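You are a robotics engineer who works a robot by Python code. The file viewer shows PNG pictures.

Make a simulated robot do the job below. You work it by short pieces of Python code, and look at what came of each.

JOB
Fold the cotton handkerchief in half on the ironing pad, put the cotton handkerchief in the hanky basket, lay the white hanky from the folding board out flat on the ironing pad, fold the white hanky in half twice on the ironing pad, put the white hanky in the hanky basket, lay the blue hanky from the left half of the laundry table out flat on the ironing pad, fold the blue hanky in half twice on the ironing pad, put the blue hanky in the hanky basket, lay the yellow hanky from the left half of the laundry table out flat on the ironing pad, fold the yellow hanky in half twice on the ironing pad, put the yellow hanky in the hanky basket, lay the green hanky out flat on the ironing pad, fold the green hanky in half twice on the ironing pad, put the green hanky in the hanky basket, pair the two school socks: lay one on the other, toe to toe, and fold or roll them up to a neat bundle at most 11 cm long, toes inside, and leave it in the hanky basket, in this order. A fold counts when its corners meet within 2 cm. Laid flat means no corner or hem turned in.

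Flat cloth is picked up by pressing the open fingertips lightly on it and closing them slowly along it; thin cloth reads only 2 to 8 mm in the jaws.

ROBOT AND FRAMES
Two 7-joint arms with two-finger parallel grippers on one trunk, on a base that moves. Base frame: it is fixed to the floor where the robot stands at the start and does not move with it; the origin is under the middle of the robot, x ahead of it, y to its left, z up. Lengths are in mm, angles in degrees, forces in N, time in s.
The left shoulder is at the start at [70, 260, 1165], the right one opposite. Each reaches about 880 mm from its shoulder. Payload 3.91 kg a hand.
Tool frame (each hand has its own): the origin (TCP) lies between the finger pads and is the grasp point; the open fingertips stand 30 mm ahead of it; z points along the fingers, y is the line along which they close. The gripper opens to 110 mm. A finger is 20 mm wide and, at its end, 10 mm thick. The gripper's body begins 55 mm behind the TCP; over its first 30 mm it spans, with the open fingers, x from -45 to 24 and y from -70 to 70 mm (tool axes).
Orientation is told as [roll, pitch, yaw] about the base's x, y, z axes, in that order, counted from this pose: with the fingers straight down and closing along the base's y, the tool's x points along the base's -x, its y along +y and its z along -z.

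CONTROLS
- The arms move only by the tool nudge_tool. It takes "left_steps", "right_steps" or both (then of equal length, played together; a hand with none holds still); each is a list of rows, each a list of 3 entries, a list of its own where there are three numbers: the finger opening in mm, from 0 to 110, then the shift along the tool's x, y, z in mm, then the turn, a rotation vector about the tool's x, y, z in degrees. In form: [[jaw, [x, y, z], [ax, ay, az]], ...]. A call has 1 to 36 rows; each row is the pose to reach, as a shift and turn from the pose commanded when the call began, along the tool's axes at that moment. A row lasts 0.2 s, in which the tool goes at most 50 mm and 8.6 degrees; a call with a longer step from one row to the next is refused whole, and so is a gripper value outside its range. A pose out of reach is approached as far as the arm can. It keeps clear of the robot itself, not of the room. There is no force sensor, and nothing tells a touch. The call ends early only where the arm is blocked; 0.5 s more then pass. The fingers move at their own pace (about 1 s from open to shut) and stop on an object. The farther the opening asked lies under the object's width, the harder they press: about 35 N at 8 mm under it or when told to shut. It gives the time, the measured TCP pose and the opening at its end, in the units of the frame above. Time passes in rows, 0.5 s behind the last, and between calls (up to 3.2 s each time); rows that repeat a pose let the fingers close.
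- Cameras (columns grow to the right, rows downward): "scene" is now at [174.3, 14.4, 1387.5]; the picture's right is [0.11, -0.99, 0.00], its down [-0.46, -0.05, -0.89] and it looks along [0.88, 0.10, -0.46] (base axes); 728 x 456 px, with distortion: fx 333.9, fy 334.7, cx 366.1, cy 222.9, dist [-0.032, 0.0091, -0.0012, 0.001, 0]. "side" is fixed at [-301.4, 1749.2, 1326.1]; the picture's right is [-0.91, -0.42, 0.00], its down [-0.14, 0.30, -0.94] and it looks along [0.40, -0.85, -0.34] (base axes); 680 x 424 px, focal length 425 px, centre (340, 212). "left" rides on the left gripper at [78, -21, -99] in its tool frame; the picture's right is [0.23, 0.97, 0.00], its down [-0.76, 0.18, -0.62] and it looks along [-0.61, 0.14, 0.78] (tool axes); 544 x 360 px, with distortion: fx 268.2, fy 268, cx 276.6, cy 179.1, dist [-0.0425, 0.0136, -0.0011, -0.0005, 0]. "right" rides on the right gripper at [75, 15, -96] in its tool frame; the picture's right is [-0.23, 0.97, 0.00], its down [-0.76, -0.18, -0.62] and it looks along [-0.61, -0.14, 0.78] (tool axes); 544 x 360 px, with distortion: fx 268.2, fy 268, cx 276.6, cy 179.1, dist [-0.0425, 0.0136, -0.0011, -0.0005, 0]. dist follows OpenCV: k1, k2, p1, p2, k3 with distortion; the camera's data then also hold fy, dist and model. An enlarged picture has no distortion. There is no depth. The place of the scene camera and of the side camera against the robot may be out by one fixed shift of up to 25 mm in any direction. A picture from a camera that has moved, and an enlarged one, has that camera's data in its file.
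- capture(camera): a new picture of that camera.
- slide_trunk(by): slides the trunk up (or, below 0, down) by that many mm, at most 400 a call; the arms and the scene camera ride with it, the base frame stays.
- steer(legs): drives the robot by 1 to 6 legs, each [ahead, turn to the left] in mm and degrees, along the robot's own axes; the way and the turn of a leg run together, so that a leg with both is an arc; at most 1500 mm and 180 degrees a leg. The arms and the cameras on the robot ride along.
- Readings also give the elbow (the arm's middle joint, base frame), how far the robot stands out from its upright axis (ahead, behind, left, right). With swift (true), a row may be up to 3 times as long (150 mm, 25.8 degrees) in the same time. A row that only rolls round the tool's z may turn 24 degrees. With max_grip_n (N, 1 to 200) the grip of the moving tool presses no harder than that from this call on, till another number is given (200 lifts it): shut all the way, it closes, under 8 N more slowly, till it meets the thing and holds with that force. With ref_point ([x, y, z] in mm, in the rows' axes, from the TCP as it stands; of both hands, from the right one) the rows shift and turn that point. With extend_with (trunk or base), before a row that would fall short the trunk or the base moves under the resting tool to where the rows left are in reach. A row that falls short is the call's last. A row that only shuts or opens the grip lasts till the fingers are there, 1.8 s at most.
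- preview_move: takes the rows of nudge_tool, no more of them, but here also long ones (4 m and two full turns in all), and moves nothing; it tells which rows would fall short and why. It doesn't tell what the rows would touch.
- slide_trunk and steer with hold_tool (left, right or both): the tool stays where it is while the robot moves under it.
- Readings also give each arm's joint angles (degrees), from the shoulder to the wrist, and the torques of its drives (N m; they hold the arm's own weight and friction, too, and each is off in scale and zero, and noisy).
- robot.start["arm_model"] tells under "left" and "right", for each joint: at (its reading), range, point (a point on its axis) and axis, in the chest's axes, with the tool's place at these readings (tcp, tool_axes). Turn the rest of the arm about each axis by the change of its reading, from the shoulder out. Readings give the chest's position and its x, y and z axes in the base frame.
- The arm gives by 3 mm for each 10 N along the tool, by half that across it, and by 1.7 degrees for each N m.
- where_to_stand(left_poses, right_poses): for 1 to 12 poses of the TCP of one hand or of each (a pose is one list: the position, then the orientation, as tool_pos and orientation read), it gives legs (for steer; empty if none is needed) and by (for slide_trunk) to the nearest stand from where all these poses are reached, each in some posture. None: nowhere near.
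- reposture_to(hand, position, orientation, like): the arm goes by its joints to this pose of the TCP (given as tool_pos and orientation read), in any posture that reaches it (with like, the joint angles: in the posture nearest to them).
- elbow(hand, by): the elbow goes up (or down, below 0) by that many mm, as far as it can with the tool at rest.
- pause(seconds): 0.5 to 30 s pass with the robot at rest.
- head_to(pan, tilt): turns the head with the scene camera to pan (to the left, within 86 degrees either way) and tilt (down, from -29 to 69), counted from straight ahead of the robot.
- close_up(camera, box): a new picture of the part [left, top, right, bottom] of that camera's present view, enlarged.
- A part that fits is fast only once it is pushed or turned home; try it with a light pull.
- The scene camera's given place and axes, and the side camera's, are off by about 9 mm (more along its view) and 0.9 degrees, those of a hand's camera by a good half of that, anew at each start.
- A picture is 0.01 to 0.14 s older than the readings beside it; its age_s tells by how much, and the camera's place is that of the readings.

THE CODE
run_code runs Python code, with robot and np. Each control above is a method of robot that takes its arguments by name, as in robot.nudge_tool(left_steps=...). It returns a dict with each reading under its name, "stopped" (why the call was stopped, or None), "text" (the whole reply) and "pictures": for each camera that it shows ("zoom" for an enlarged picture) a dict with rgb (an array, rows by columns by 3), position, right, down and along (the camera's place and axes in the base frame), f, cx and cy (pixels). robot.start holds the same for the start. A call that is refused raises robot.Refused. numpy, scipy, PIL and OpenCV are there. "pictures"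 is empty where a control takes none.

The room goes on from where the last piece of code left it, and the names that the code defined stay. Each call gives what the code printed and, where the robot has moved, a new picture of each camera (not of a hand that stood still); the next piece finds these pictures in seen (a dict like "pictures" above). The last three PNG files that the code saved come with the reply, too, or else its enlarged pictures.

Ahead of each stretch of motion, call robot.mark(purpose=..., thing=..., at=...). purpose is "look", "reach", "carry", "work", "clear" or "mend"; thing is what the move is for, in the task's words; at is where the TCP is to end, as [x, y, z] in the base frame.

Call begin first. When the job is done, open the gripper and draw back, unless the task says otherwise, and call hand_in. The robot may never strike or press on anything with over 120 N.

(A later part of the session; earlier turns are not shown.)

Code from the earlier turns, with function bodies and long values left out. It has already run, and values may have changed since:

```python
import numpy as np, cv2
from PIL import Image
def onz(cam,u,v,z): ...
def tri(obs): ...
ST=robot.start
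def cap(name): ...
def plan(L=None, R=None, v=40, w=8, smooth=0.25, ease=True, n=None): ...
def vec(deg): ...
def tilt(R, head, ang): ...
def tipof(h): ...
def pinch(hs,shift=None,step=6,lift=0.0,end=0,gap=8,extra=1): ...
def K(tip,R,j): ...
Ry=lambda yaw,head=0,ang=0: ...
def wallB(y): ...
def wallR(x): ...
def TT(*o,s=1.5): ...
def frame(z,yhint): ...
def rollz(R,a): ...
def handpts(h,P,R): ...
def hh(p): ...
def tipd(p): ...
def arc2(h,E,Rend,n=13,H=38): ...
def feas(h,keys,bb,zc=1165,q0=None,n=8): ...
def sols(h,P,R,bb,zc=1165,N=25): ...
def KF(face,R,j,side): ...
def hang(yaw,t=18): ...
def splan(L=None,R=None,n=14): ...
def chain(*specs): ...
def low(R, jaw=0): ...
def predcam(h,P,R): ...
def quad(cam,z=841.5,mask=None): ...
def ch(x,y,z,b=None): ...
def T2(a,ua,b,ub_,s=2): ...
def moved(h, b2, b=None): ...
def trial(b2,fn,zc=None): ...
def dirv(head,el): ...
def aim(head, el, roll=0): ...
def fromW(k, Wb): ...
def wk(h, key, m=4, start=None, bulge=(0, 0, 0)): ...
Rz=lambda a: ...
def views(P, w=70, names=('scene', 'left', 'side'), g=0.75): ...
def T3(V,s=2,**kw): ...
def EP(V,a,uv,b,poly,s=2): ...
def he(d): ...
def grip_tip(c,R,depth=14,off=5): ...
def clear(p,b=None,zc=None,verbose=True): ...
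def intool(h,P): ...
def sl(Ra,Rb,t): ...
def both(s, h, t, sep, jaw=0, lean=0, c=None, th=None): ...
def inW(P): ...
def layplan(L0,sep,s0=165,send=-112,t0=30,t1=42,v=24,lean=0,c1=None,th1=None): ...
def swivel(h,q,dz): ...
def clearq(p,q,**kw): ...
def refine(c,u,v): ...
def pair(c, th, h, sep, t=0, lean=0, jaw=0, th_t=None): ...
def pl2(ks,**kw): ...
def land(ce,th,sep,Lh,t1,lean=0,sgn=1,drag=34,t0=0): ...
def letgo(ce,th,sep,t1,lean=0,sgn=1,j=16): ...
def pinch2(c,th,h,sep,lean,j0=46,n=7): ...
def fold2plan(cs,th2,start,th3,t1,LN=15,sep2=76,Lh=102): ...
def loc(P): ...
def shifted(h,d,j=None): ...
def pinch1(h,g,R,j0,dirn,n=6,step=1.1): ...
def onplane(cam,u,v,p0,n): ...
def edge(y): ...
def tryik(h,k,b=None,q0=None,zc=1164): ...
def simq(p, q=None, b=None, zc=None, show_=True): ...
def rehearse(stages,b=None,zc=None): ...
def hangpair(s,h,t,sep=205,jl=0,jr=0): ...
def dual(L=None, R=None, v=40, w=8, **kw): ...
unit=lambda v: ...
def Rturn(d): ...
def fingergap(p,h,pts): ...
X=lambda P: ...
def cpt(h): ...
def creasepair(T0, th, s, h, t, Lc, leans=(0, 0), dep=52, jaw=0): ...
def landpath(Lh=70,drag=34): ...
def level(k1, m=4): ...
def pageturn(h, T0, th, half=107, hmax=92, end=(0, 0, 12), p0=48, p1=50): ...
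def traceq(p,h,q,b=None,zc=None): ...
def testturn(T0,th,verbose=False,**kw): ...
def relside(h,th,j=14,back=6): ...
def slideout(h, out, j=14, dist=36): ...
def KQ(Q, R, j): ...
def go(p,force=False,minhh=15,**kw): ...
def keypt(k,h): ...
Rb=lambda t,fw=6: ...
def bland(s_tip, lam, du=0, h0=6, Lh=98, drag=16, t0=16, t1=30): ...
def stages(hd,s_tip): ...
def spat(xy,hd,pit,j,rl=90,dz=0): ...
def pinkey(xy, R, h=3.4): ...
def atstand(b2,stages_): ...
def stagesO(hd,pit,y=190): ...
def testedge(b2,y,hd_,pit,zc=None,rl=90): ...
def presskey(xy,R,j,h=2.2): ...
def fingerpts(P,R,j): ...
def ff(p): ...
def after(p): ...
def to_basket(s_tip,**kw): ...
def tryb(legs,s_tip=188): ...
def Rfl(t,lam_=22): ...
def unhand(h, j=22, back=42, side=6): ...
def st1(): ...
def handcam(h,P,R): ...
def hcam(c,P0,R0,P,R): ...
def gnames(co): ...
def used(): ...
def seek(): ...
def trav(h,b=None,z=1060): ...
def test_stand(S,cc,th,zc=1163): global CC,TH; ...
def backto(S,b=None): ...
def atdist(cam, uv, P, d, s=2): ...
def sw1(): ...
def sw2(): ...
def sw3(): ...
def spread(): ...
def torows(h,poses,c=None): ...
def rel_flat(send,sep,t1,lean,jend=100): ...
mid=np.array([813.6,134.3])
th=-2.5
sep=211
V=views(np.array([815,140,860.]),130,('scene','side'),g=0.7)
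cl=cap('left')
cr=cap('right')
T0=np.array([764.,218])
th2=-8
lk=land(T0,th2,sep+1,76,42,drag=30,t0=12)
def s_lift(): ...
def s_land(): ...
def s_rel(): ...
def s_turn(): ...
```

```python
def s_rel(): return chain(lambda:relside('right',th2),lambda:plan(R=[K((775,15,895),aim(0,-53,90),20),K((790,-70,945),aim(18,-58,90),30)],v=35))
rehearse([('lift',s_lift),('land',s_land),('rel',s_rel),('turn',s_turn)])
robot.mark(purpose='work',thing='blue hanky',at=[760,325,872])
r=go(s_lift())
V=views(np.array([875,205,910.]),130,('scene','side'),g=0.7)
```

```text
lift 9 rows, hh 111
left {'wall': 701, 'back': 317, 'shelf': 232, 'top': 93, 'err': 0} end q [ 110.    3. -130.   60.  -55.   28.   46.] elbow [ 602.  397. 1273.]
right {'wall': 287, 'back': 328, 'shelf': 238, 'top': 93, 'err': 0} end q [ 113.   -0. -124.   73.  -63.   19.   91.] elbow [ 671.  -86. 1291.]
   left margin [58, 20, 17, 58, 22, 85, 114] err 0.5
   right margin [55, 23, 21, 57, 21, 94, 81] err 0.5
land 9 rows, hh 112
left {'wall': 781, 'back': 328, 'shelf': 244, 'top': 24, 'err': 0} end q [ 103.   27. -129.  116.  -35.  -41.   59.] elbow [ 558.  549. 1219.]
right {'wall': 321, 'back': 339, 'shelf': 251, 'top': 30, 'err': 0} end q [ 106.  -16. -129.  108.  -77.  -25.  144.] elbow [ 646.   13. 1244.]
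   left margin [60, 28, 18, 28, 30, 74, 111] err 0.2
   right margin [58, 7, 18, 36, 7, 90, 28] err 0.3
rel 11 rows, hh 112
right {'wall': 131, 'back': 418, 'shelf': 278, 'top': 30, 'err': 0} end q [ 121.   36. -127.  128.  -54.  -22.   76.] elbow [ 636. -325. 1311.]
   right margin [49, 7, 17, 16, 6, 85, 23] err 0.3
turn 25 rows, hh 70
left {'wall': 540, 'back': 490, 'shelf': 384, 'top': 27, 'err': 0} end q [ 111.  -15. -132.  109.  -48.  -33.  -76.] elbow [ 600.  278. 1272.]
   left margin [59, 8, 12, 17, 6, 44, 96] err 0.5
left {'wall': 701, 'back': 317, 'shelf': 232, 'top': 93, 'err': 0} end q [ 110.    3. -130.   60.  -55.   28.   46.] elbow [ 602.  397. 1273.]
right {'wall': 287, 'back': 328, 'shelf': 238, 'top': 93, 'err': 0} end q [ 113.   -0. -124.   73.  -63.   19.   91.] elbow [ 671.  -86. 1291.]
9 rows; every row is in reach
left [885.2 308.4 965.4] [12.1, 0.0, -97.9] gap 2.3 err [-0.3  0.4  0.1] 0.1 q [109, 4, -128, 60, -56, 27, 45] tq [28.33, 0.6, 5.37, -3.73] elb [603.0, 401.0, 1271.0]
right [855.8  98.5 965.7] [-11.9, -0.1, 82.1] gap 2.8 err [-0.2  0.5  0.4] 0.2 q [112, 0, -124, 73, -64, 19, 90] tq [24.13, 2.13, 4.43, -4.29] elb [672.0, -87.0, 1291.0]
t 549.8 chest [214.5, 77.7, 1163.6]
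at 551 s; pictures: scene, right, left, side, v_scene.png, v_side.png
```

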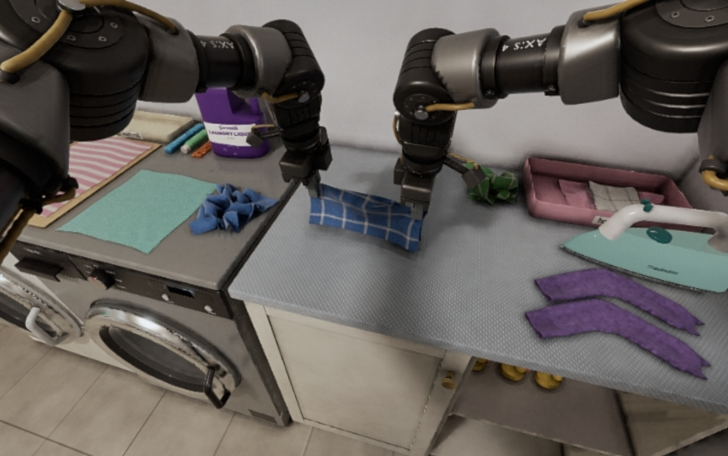

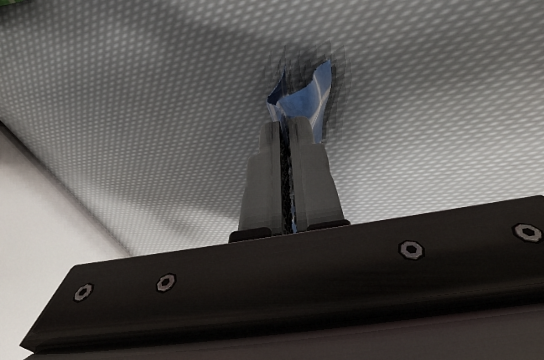

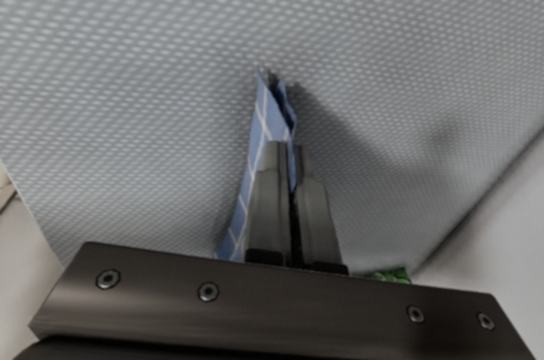

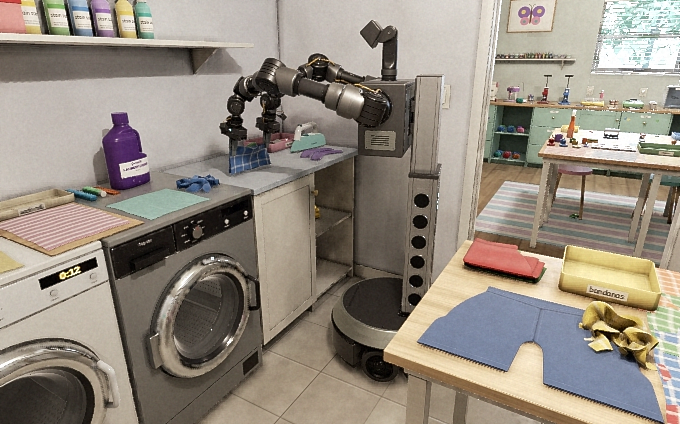

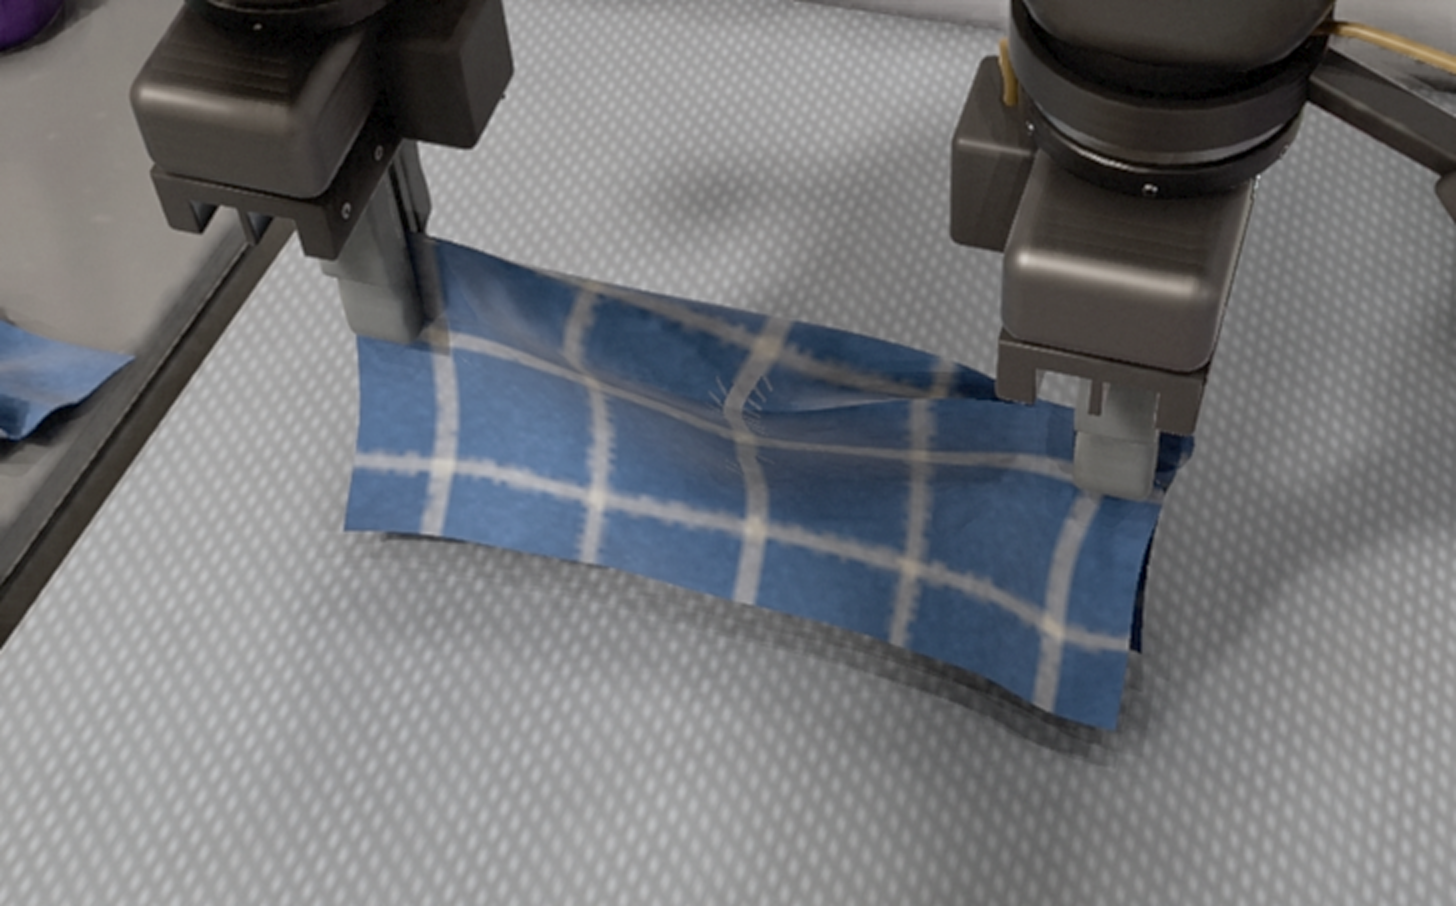

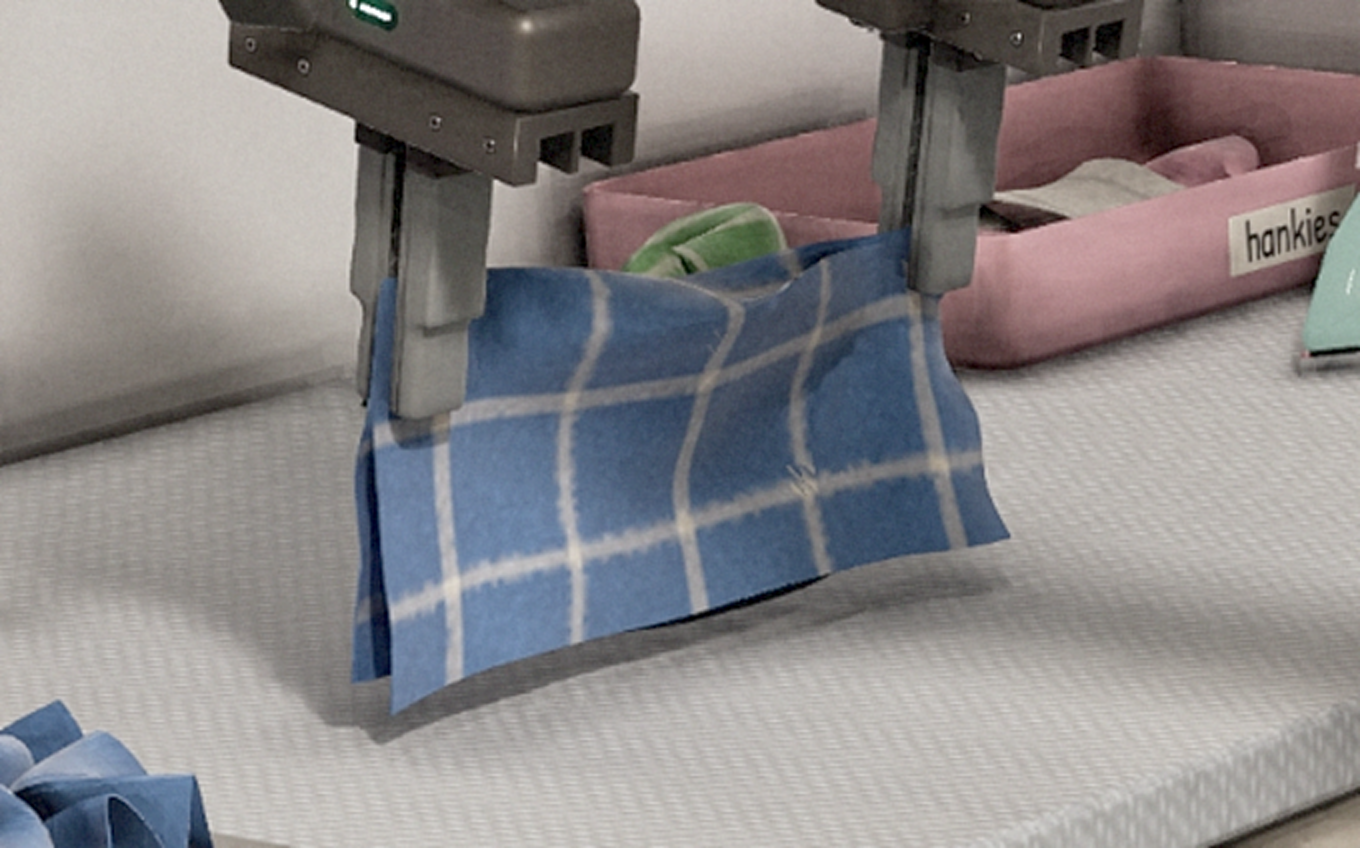

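```python
def land2(ce,th,sep,path): 
    u=vec(th)[:2];return [pair(np.array(ce)+u*s,th,h,sep,t) for s,h,t in path]
lk2=land2(T0,th2,214,[(104,77,16),(76,67,22),(46,48,31),(20,24,39),(0,10,42)])
r=go(pl2(lk2[:3],v=20))
V=views(np.array([835,205,870.]),130,('scene','side'),g=0.7)
```

```text
left {'wall': 783, 'back': 326, 'shelf': 244, 'top': 81, 'err': 0} end q [ 108.   22. -124.  102.  -45.  -16.   60.] elbow [ 569.  516. 1257.]
right {'wall': 321, 'back': 337, 'shelf': 251, 'top': 81, 'err': 0} end q [ 111.   -4. -124.  101.  -68.  -13.  120.] elbow [ 669.  -60. 1280.]
6 rows; every row is in reach
left [809.4 320.2 914.1] [30.9, -0.3, -97.7] gap 2.3 err [0.3 0.5 0.4] 0.4 q [106, 23, -121, 101, -47, -16, 59] tq [23.66, 0.32, 8.32, -1.48] elb [569.0, 521.0, 1249.0]
right [779.  108.3 914.2] [-30.9, -0.3, 82.2] gap 2.8 err [-0.4  0.5  0.5] 0.4 q [111, -4, -124, 101, -67, -13, 121] tq [21.65, 3.15, 4.75, -3.23] elb [668.0, -60.0, 1282.0]
t 552.2 chest [214.7, 77.8, 1162.4]
at 553 s; pictures: scene, right, left, side, v_scene.png, v_side.png
```

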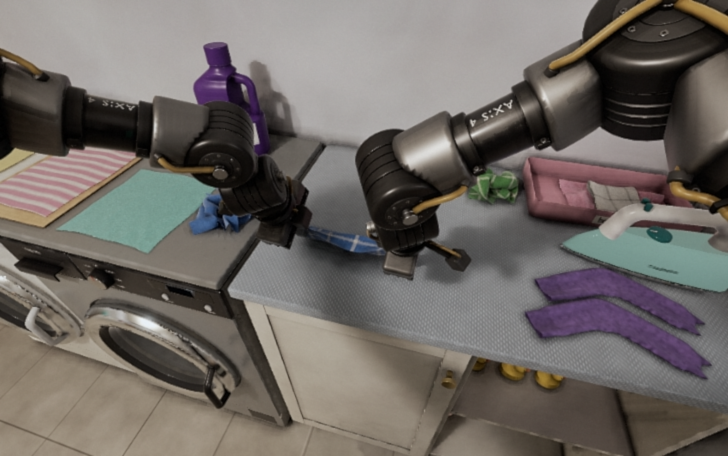

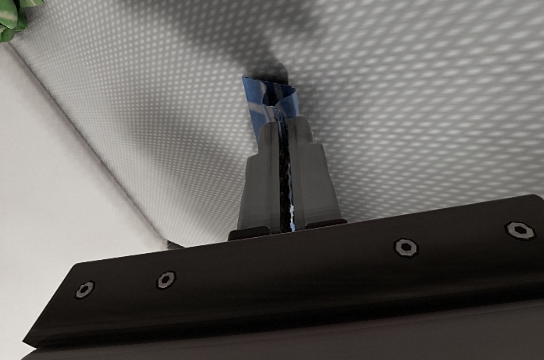

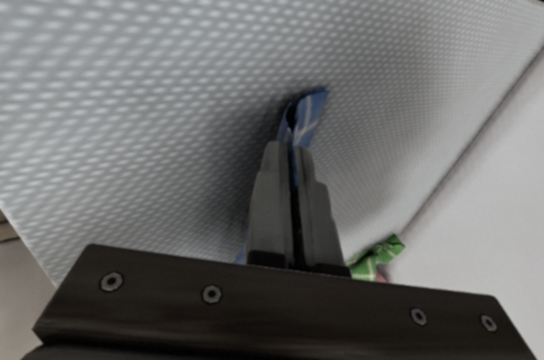

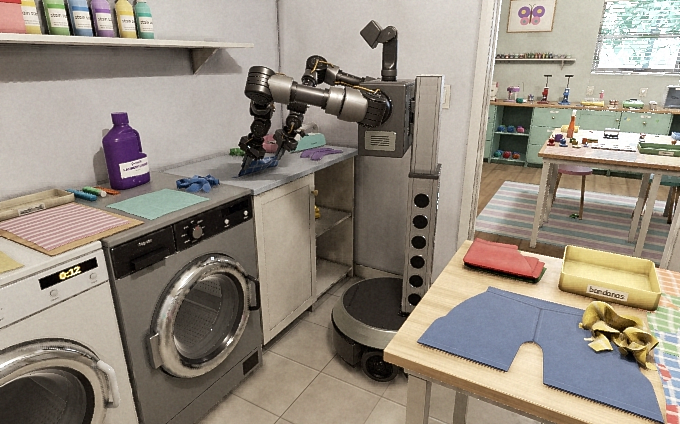

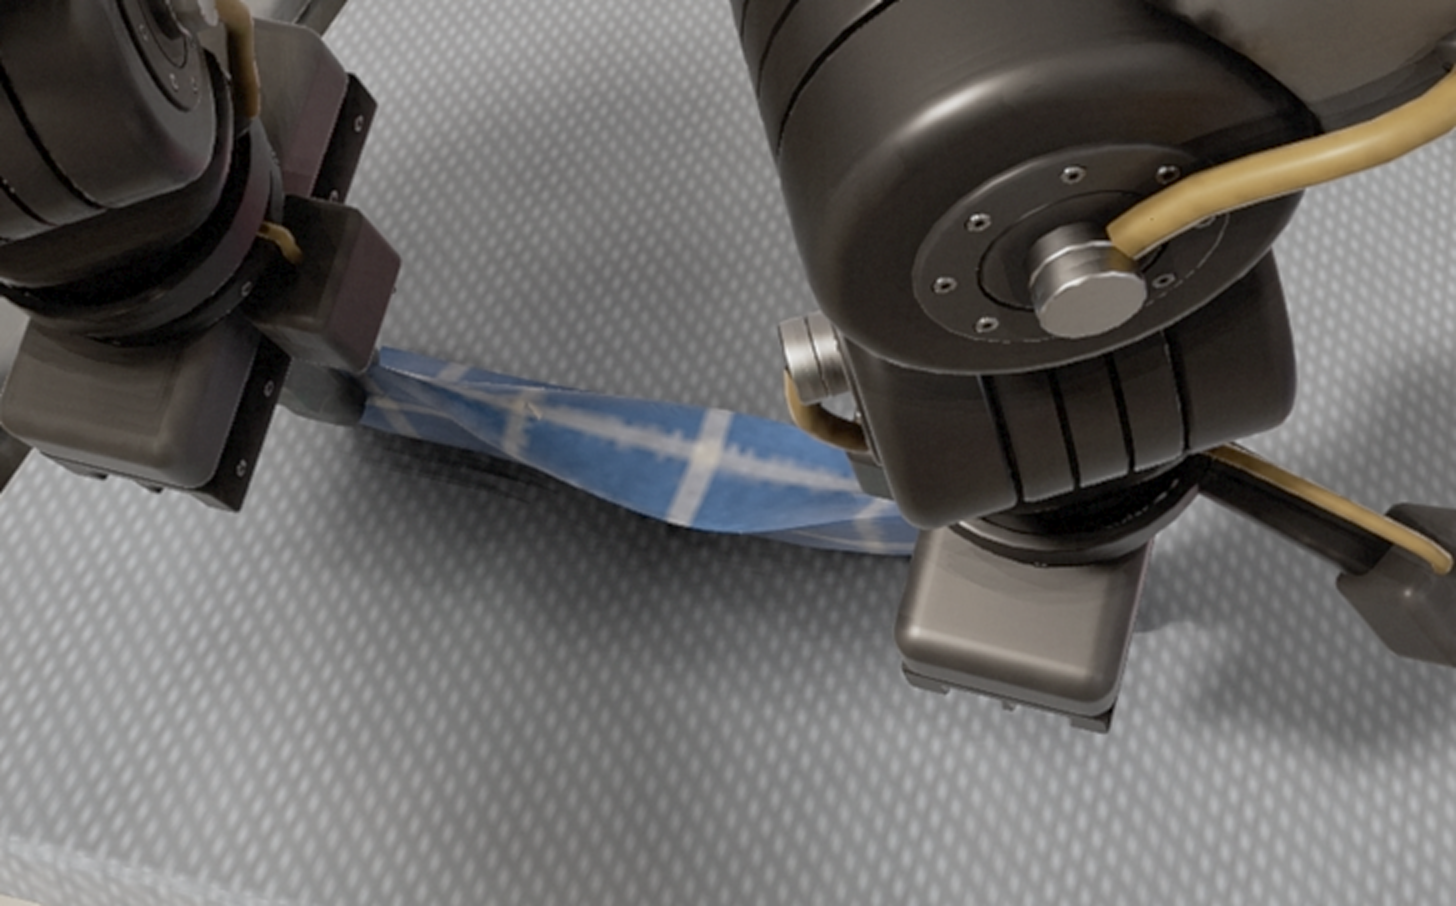

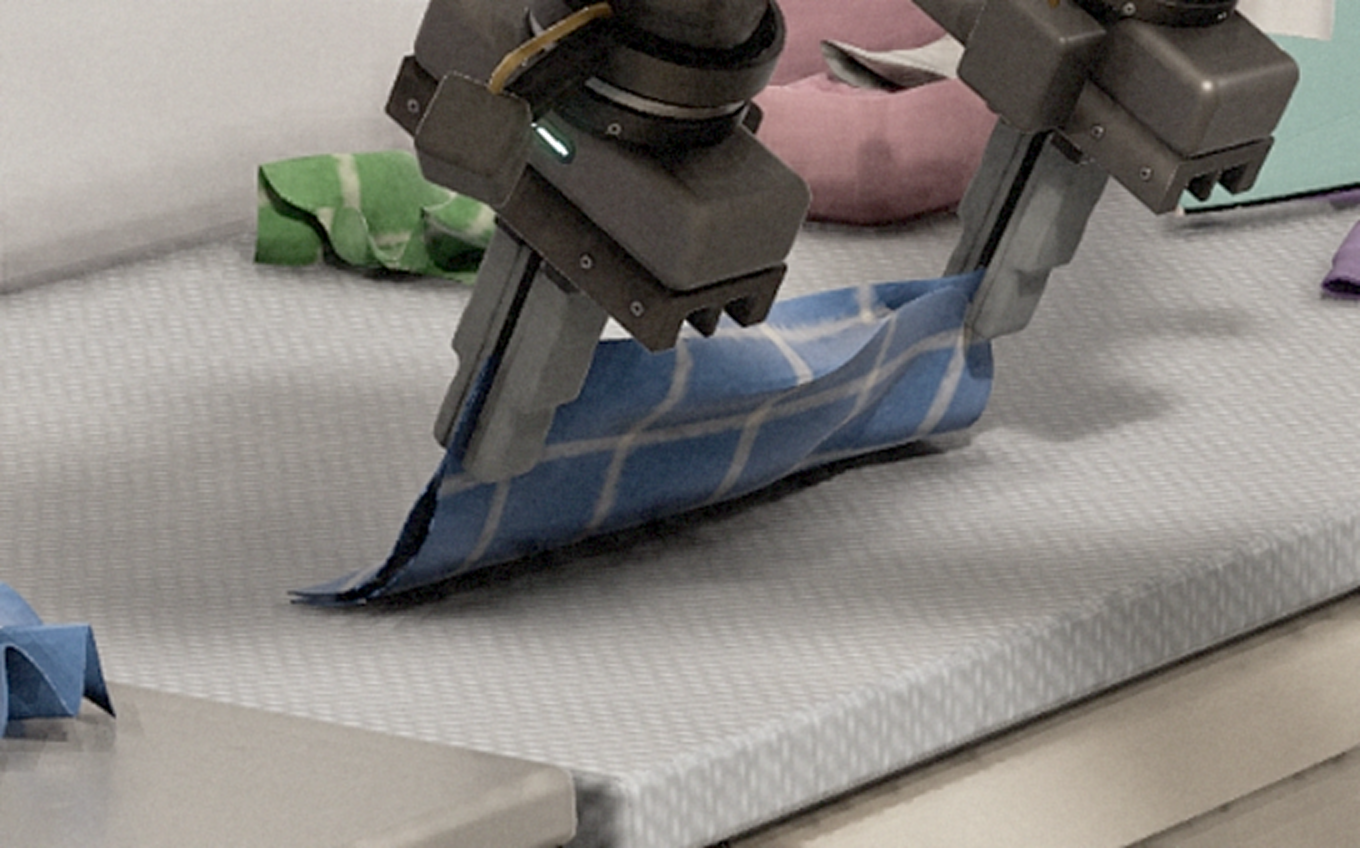

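```python
r=go(pl2(lk2[3:],v=20))
V0=views(np.array([790,205,855.]),130,('side',),g=0.7);Image.open('v_side.png').save('a.png')
robot.mark(purpose='clear',thing='blue hanky',at=[775,-75,970])
r=go(s_rel())
V=views(np.array([780,205,850.]),120,('scene','side'),g=0.7)
```

```text
left {'wall': 811, 'back': 430, 'shelf': 377, 'top': 24, 'err': 0} end q [ 100.   29. -125.  116.  -38.  -42.   57.] elbow [ 554.  559. 1206.]
right {'wall': 342, 'back': 441, 'shelf': 294, 'top': 30, 'err': 0} end q [ 106.  -16. -129.  108.  -77.  -25.  144.] elbow [ 647.   14. 1244.]
5 rows; every row is in reach
left [758.9 327.5 872.2] [41.8, 0.0, -98.2] gap 2.3 err [-0.1  0.7 -0.1] 0.3 q [100, 29, -125, 116, -38, -42, 57] tq [22.74, -0.34, 8.03, 1.37] elb [554.0, 559.0, 1207.0]
right [729.3 115.9 872.6] [-41.9, 0.0, 81.9] gap 2.8 err [0.1 1.1 0.3] 0.1 q [106, -16, -129, 108, -77, -25, 144] tq [19.17, 2.84, 3.74, -2.08] elb [648.0, 14.0, 1243.0]
t 554.4 chest [214.7, 78.2, 1163.6]
right {'wall': 131, 'back': 418, 'shelf': 276, 'top': 30, 'err': 0} end q [ 121.   36. -126.  128.  -54.  -22.   76.] elbow [ 637. -325. 1310.]
11 rows; every row is in reach
left [759.  327.4 872.4] [41.8, 0.0, -98.2] gap 2.3 err [-0.   0.6  0.1] 0.3 q [100, 29, -125, 116, -38, -42, 57] tq [22.59, -1.45, 7.85, -0.04] elb [554.0, 560.0, 1207.0]
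right [774.8 -74.4 971. ] [-32.0, 0.1, 108.0] gap 29.8 err [-0.1  0.5  0.6] 0.1 q [118, 37, -122, 128, -58, -22, 76] tq [18.11, -3.81, 5.92, -2.1] elb [640.0, -331.0, 1299.0]
t 557.4 chest [214.7, 78.1, 1163.4]
at 557 s; pictures: scene, right, left, side, a.png, v_scene.png, v_side.png
```

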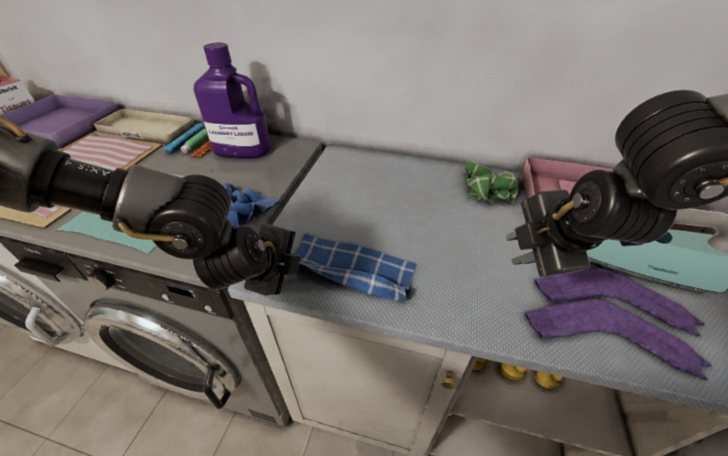

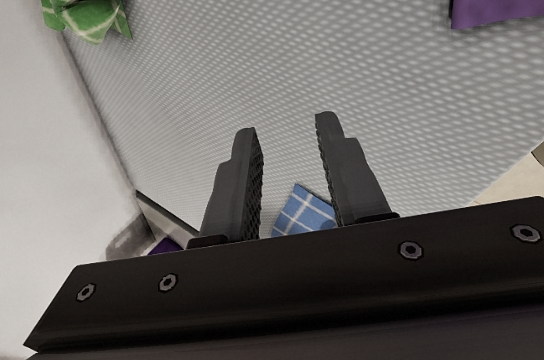

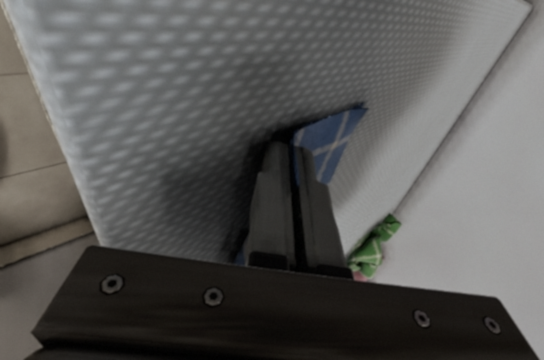

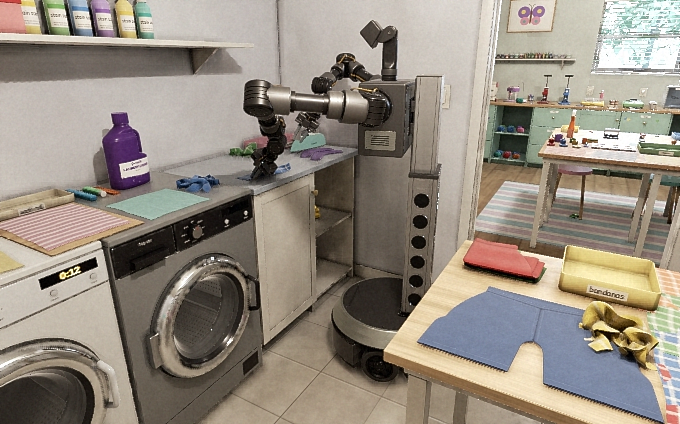

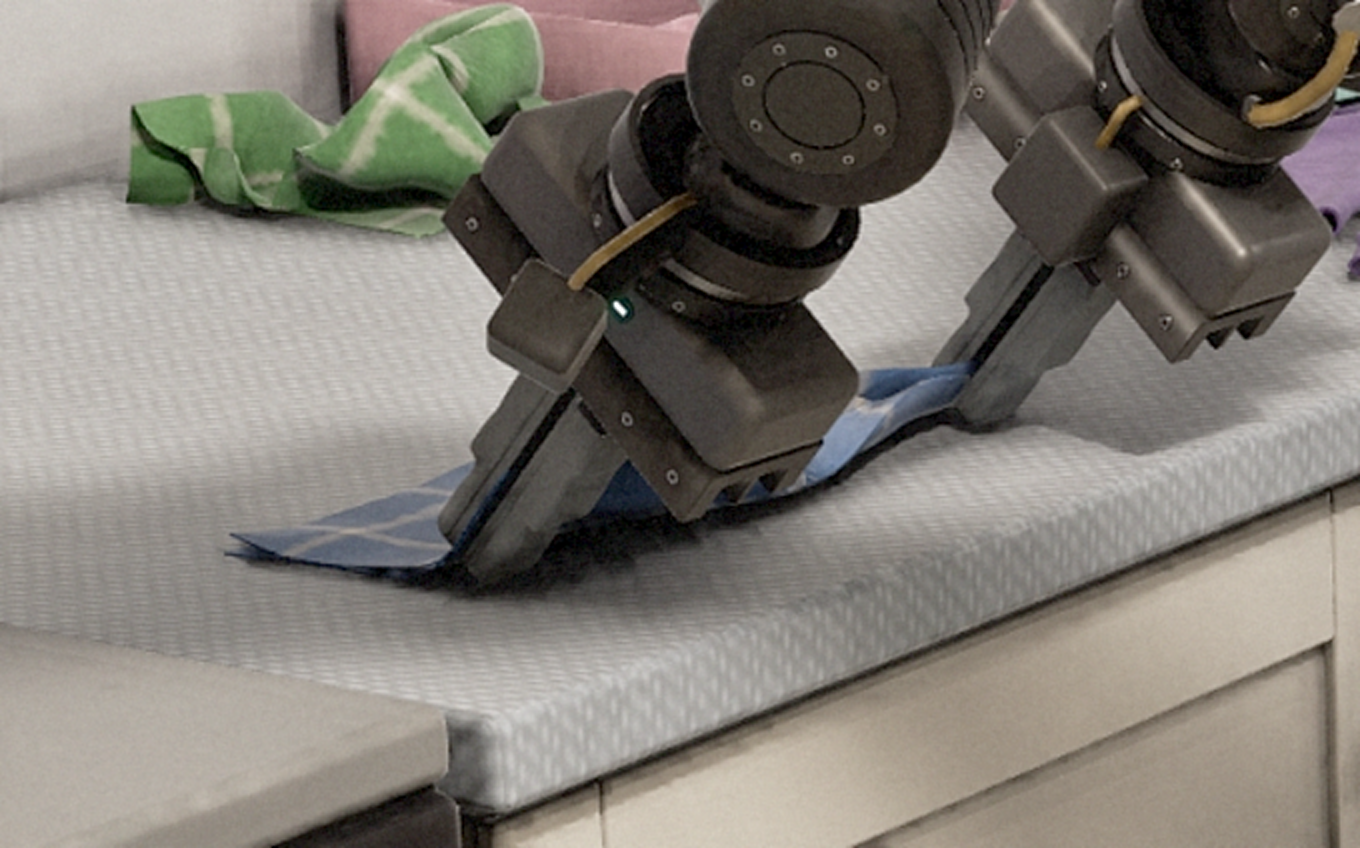

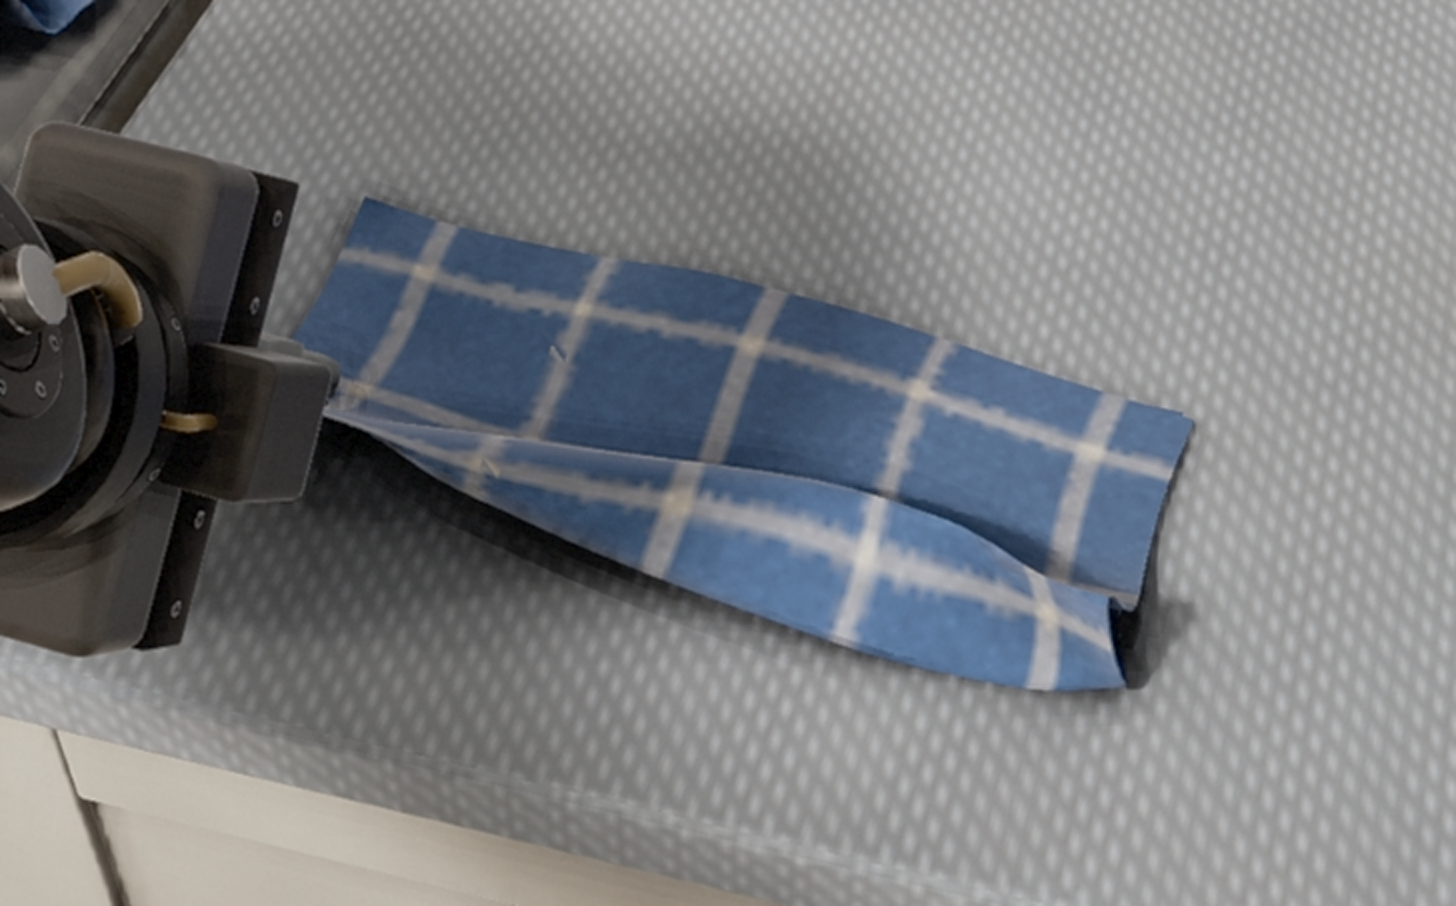

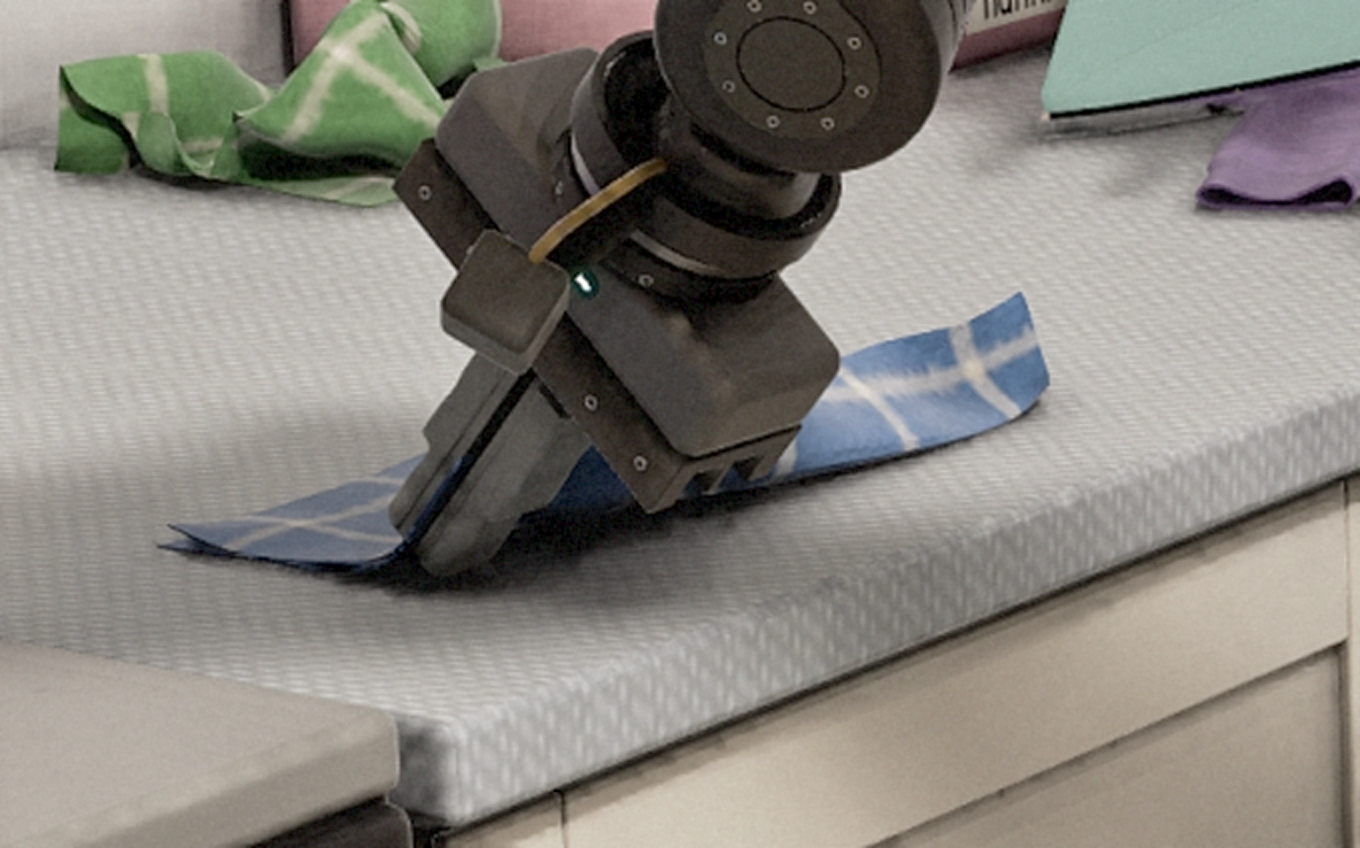

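```python
for nm,a_,b_ in[('crest end',(1109,597),(1021,292)),('near end',(1126,686),(1049,385)),('x25',(1046,610),(972,368)),('crest25',(1037,570),(958,324)),('near25',(1043,688),(1015,418)),('x75',(866,554),(862,390)),('near75',(845,645),(912,447))]:
    print(nm,T3(V,scene=a_,side=b_))
for nm,uv,z_ in[('corner top',(1194,422),844),('corner low',(1183,412),842),('far75',(945,341),843),('far125',(776,291),843),('L corner',(365,197),848),('s2 25',(1062,582),845)]:
    print(nm,onz(V['scene'],uv[0]/2,uv[1]/2,z_).round(1))
```

```text
crest end (array([732.5, 104.6, 874.2]), [0.7, 0.7])
near end (array([728.6,  97.6, 845.6]), [0.7, 0.7])
x25 (array([741.1, 119. , 854.2]), [0.5, 0.5])
crest25 (array([742.8, 122.4, 867.5]), [0.8, 0.8])
near25 (array([728.2, 117.5, 840.3]), [0.7, 0.7])
x75 (array([748.4, 165.2, 857.2]), [0.8, 0.8])
near75 (array([730.9, 167.5, 842.9]), [1.1, 1.1])
corner top [817.6  85.7 844. ]
corner low [822.5  88.7 842. ]
far75 [836.2 156.1 843. ]
far125 [846.9 206.1 843. ]
L corner [858.3 330.8 848. ]
s2 25 [756.9 115.8 845. ]
at 557 s; pictures: none, as the robot has not moved
```

```python
def sqkey(h,xy,th_,j,gap,hz):
    # the far finger's outer tip edge at xy, hz over the pad; the near finger 'gap' higher
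    sg=1 if h=='left' else -1;a_=np.degrees(np.arcsin(gap/(10+j)));R=tilt(Ry(th_-90*sg),th_+180,a_);y=R[:,1]*np.sign(R[:,1]@vec(th_))
    return K(np.array([xy[0],xy[1],840+hz])-y*(10+j/2),R,j)
pin=(804,152)
robot.mark(purpose='mend',thing='blue hanky',at=[786,155,874])
def s_in(): return plan(R=[sqkey('right',(806,120),-8,14,3.4,60),sqkey('right',(805,150),-8,14,3.4,22),sqkey('right',pin,-8,14,3.4,2)],v=30)
def s_sq(): return {'right':[sqkey('right',pin,-8,j,3.6,2) for j in(14,20,27,34,41,48,55,62,62)]}
rehearse([('in',s_in),('sq',s_sq)])
r=go(s_in())
V=views(np.array([770,165,850.]),90,('scene','side','right'),g=0.7)
```

```text
in 11 rows, hh 78
right {'wall': 148, 'back': 366, 'shelf': 253, 'top': 75, 'err': 0} end q [ 100.   -8. -123.   59.  -65.   33.   87.] elbow [ 676.  -35. 1210.]
   right margin [52, 15, 24, 19, 17, 80, 82] err 0.5
sq 9 rows, hh 71
right {'wall': 342, 'back': 368, 'shelf': 286, 'top': 74, 'err': 0} end q [ 101.   -5. -118.   73.  -65.   22.   96.] elbow [ 681.  -51. 1220.]
   right margin [69, 15, 24, 57, 19, 81, 76] err 0.4
right {'wall': 148, 'back': 366, 'shelf': 253, 'top': 75, 'err': 0} end q [ 100.   -8. -123.   59.  -65.   33.   87.] elbow [ 676.  -35. 1210.]
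11 rows; every row is in reach
left [758.9 327.1 872.7] [41.9, 0.0, -98.2] gap 2.3 err [-0.1  0.3  0.4] 0.2 q [100, 29, -125, 116, -38, -41, 57] tq [22.85, -0.25, 7.23, 1.3] elb [554.0, 559.0, 1207.0]
right [791.2 154.  874.4] [8.3, 0.0, 81.9] gap 13.7 err [-0.3  0.2  0.3] 0.2 q [100, -8, -123, 60, -64, 34, 87] tq [24.46, 1.54, 4.47, -3.48] elb [676.0, -35.0, 1211.0]
t 560.1 chest [214.5, 77.8, 1162.7]
at 560 s; pictures: scene, right, side, v_scene.png, v_side.png, v_right.png
```

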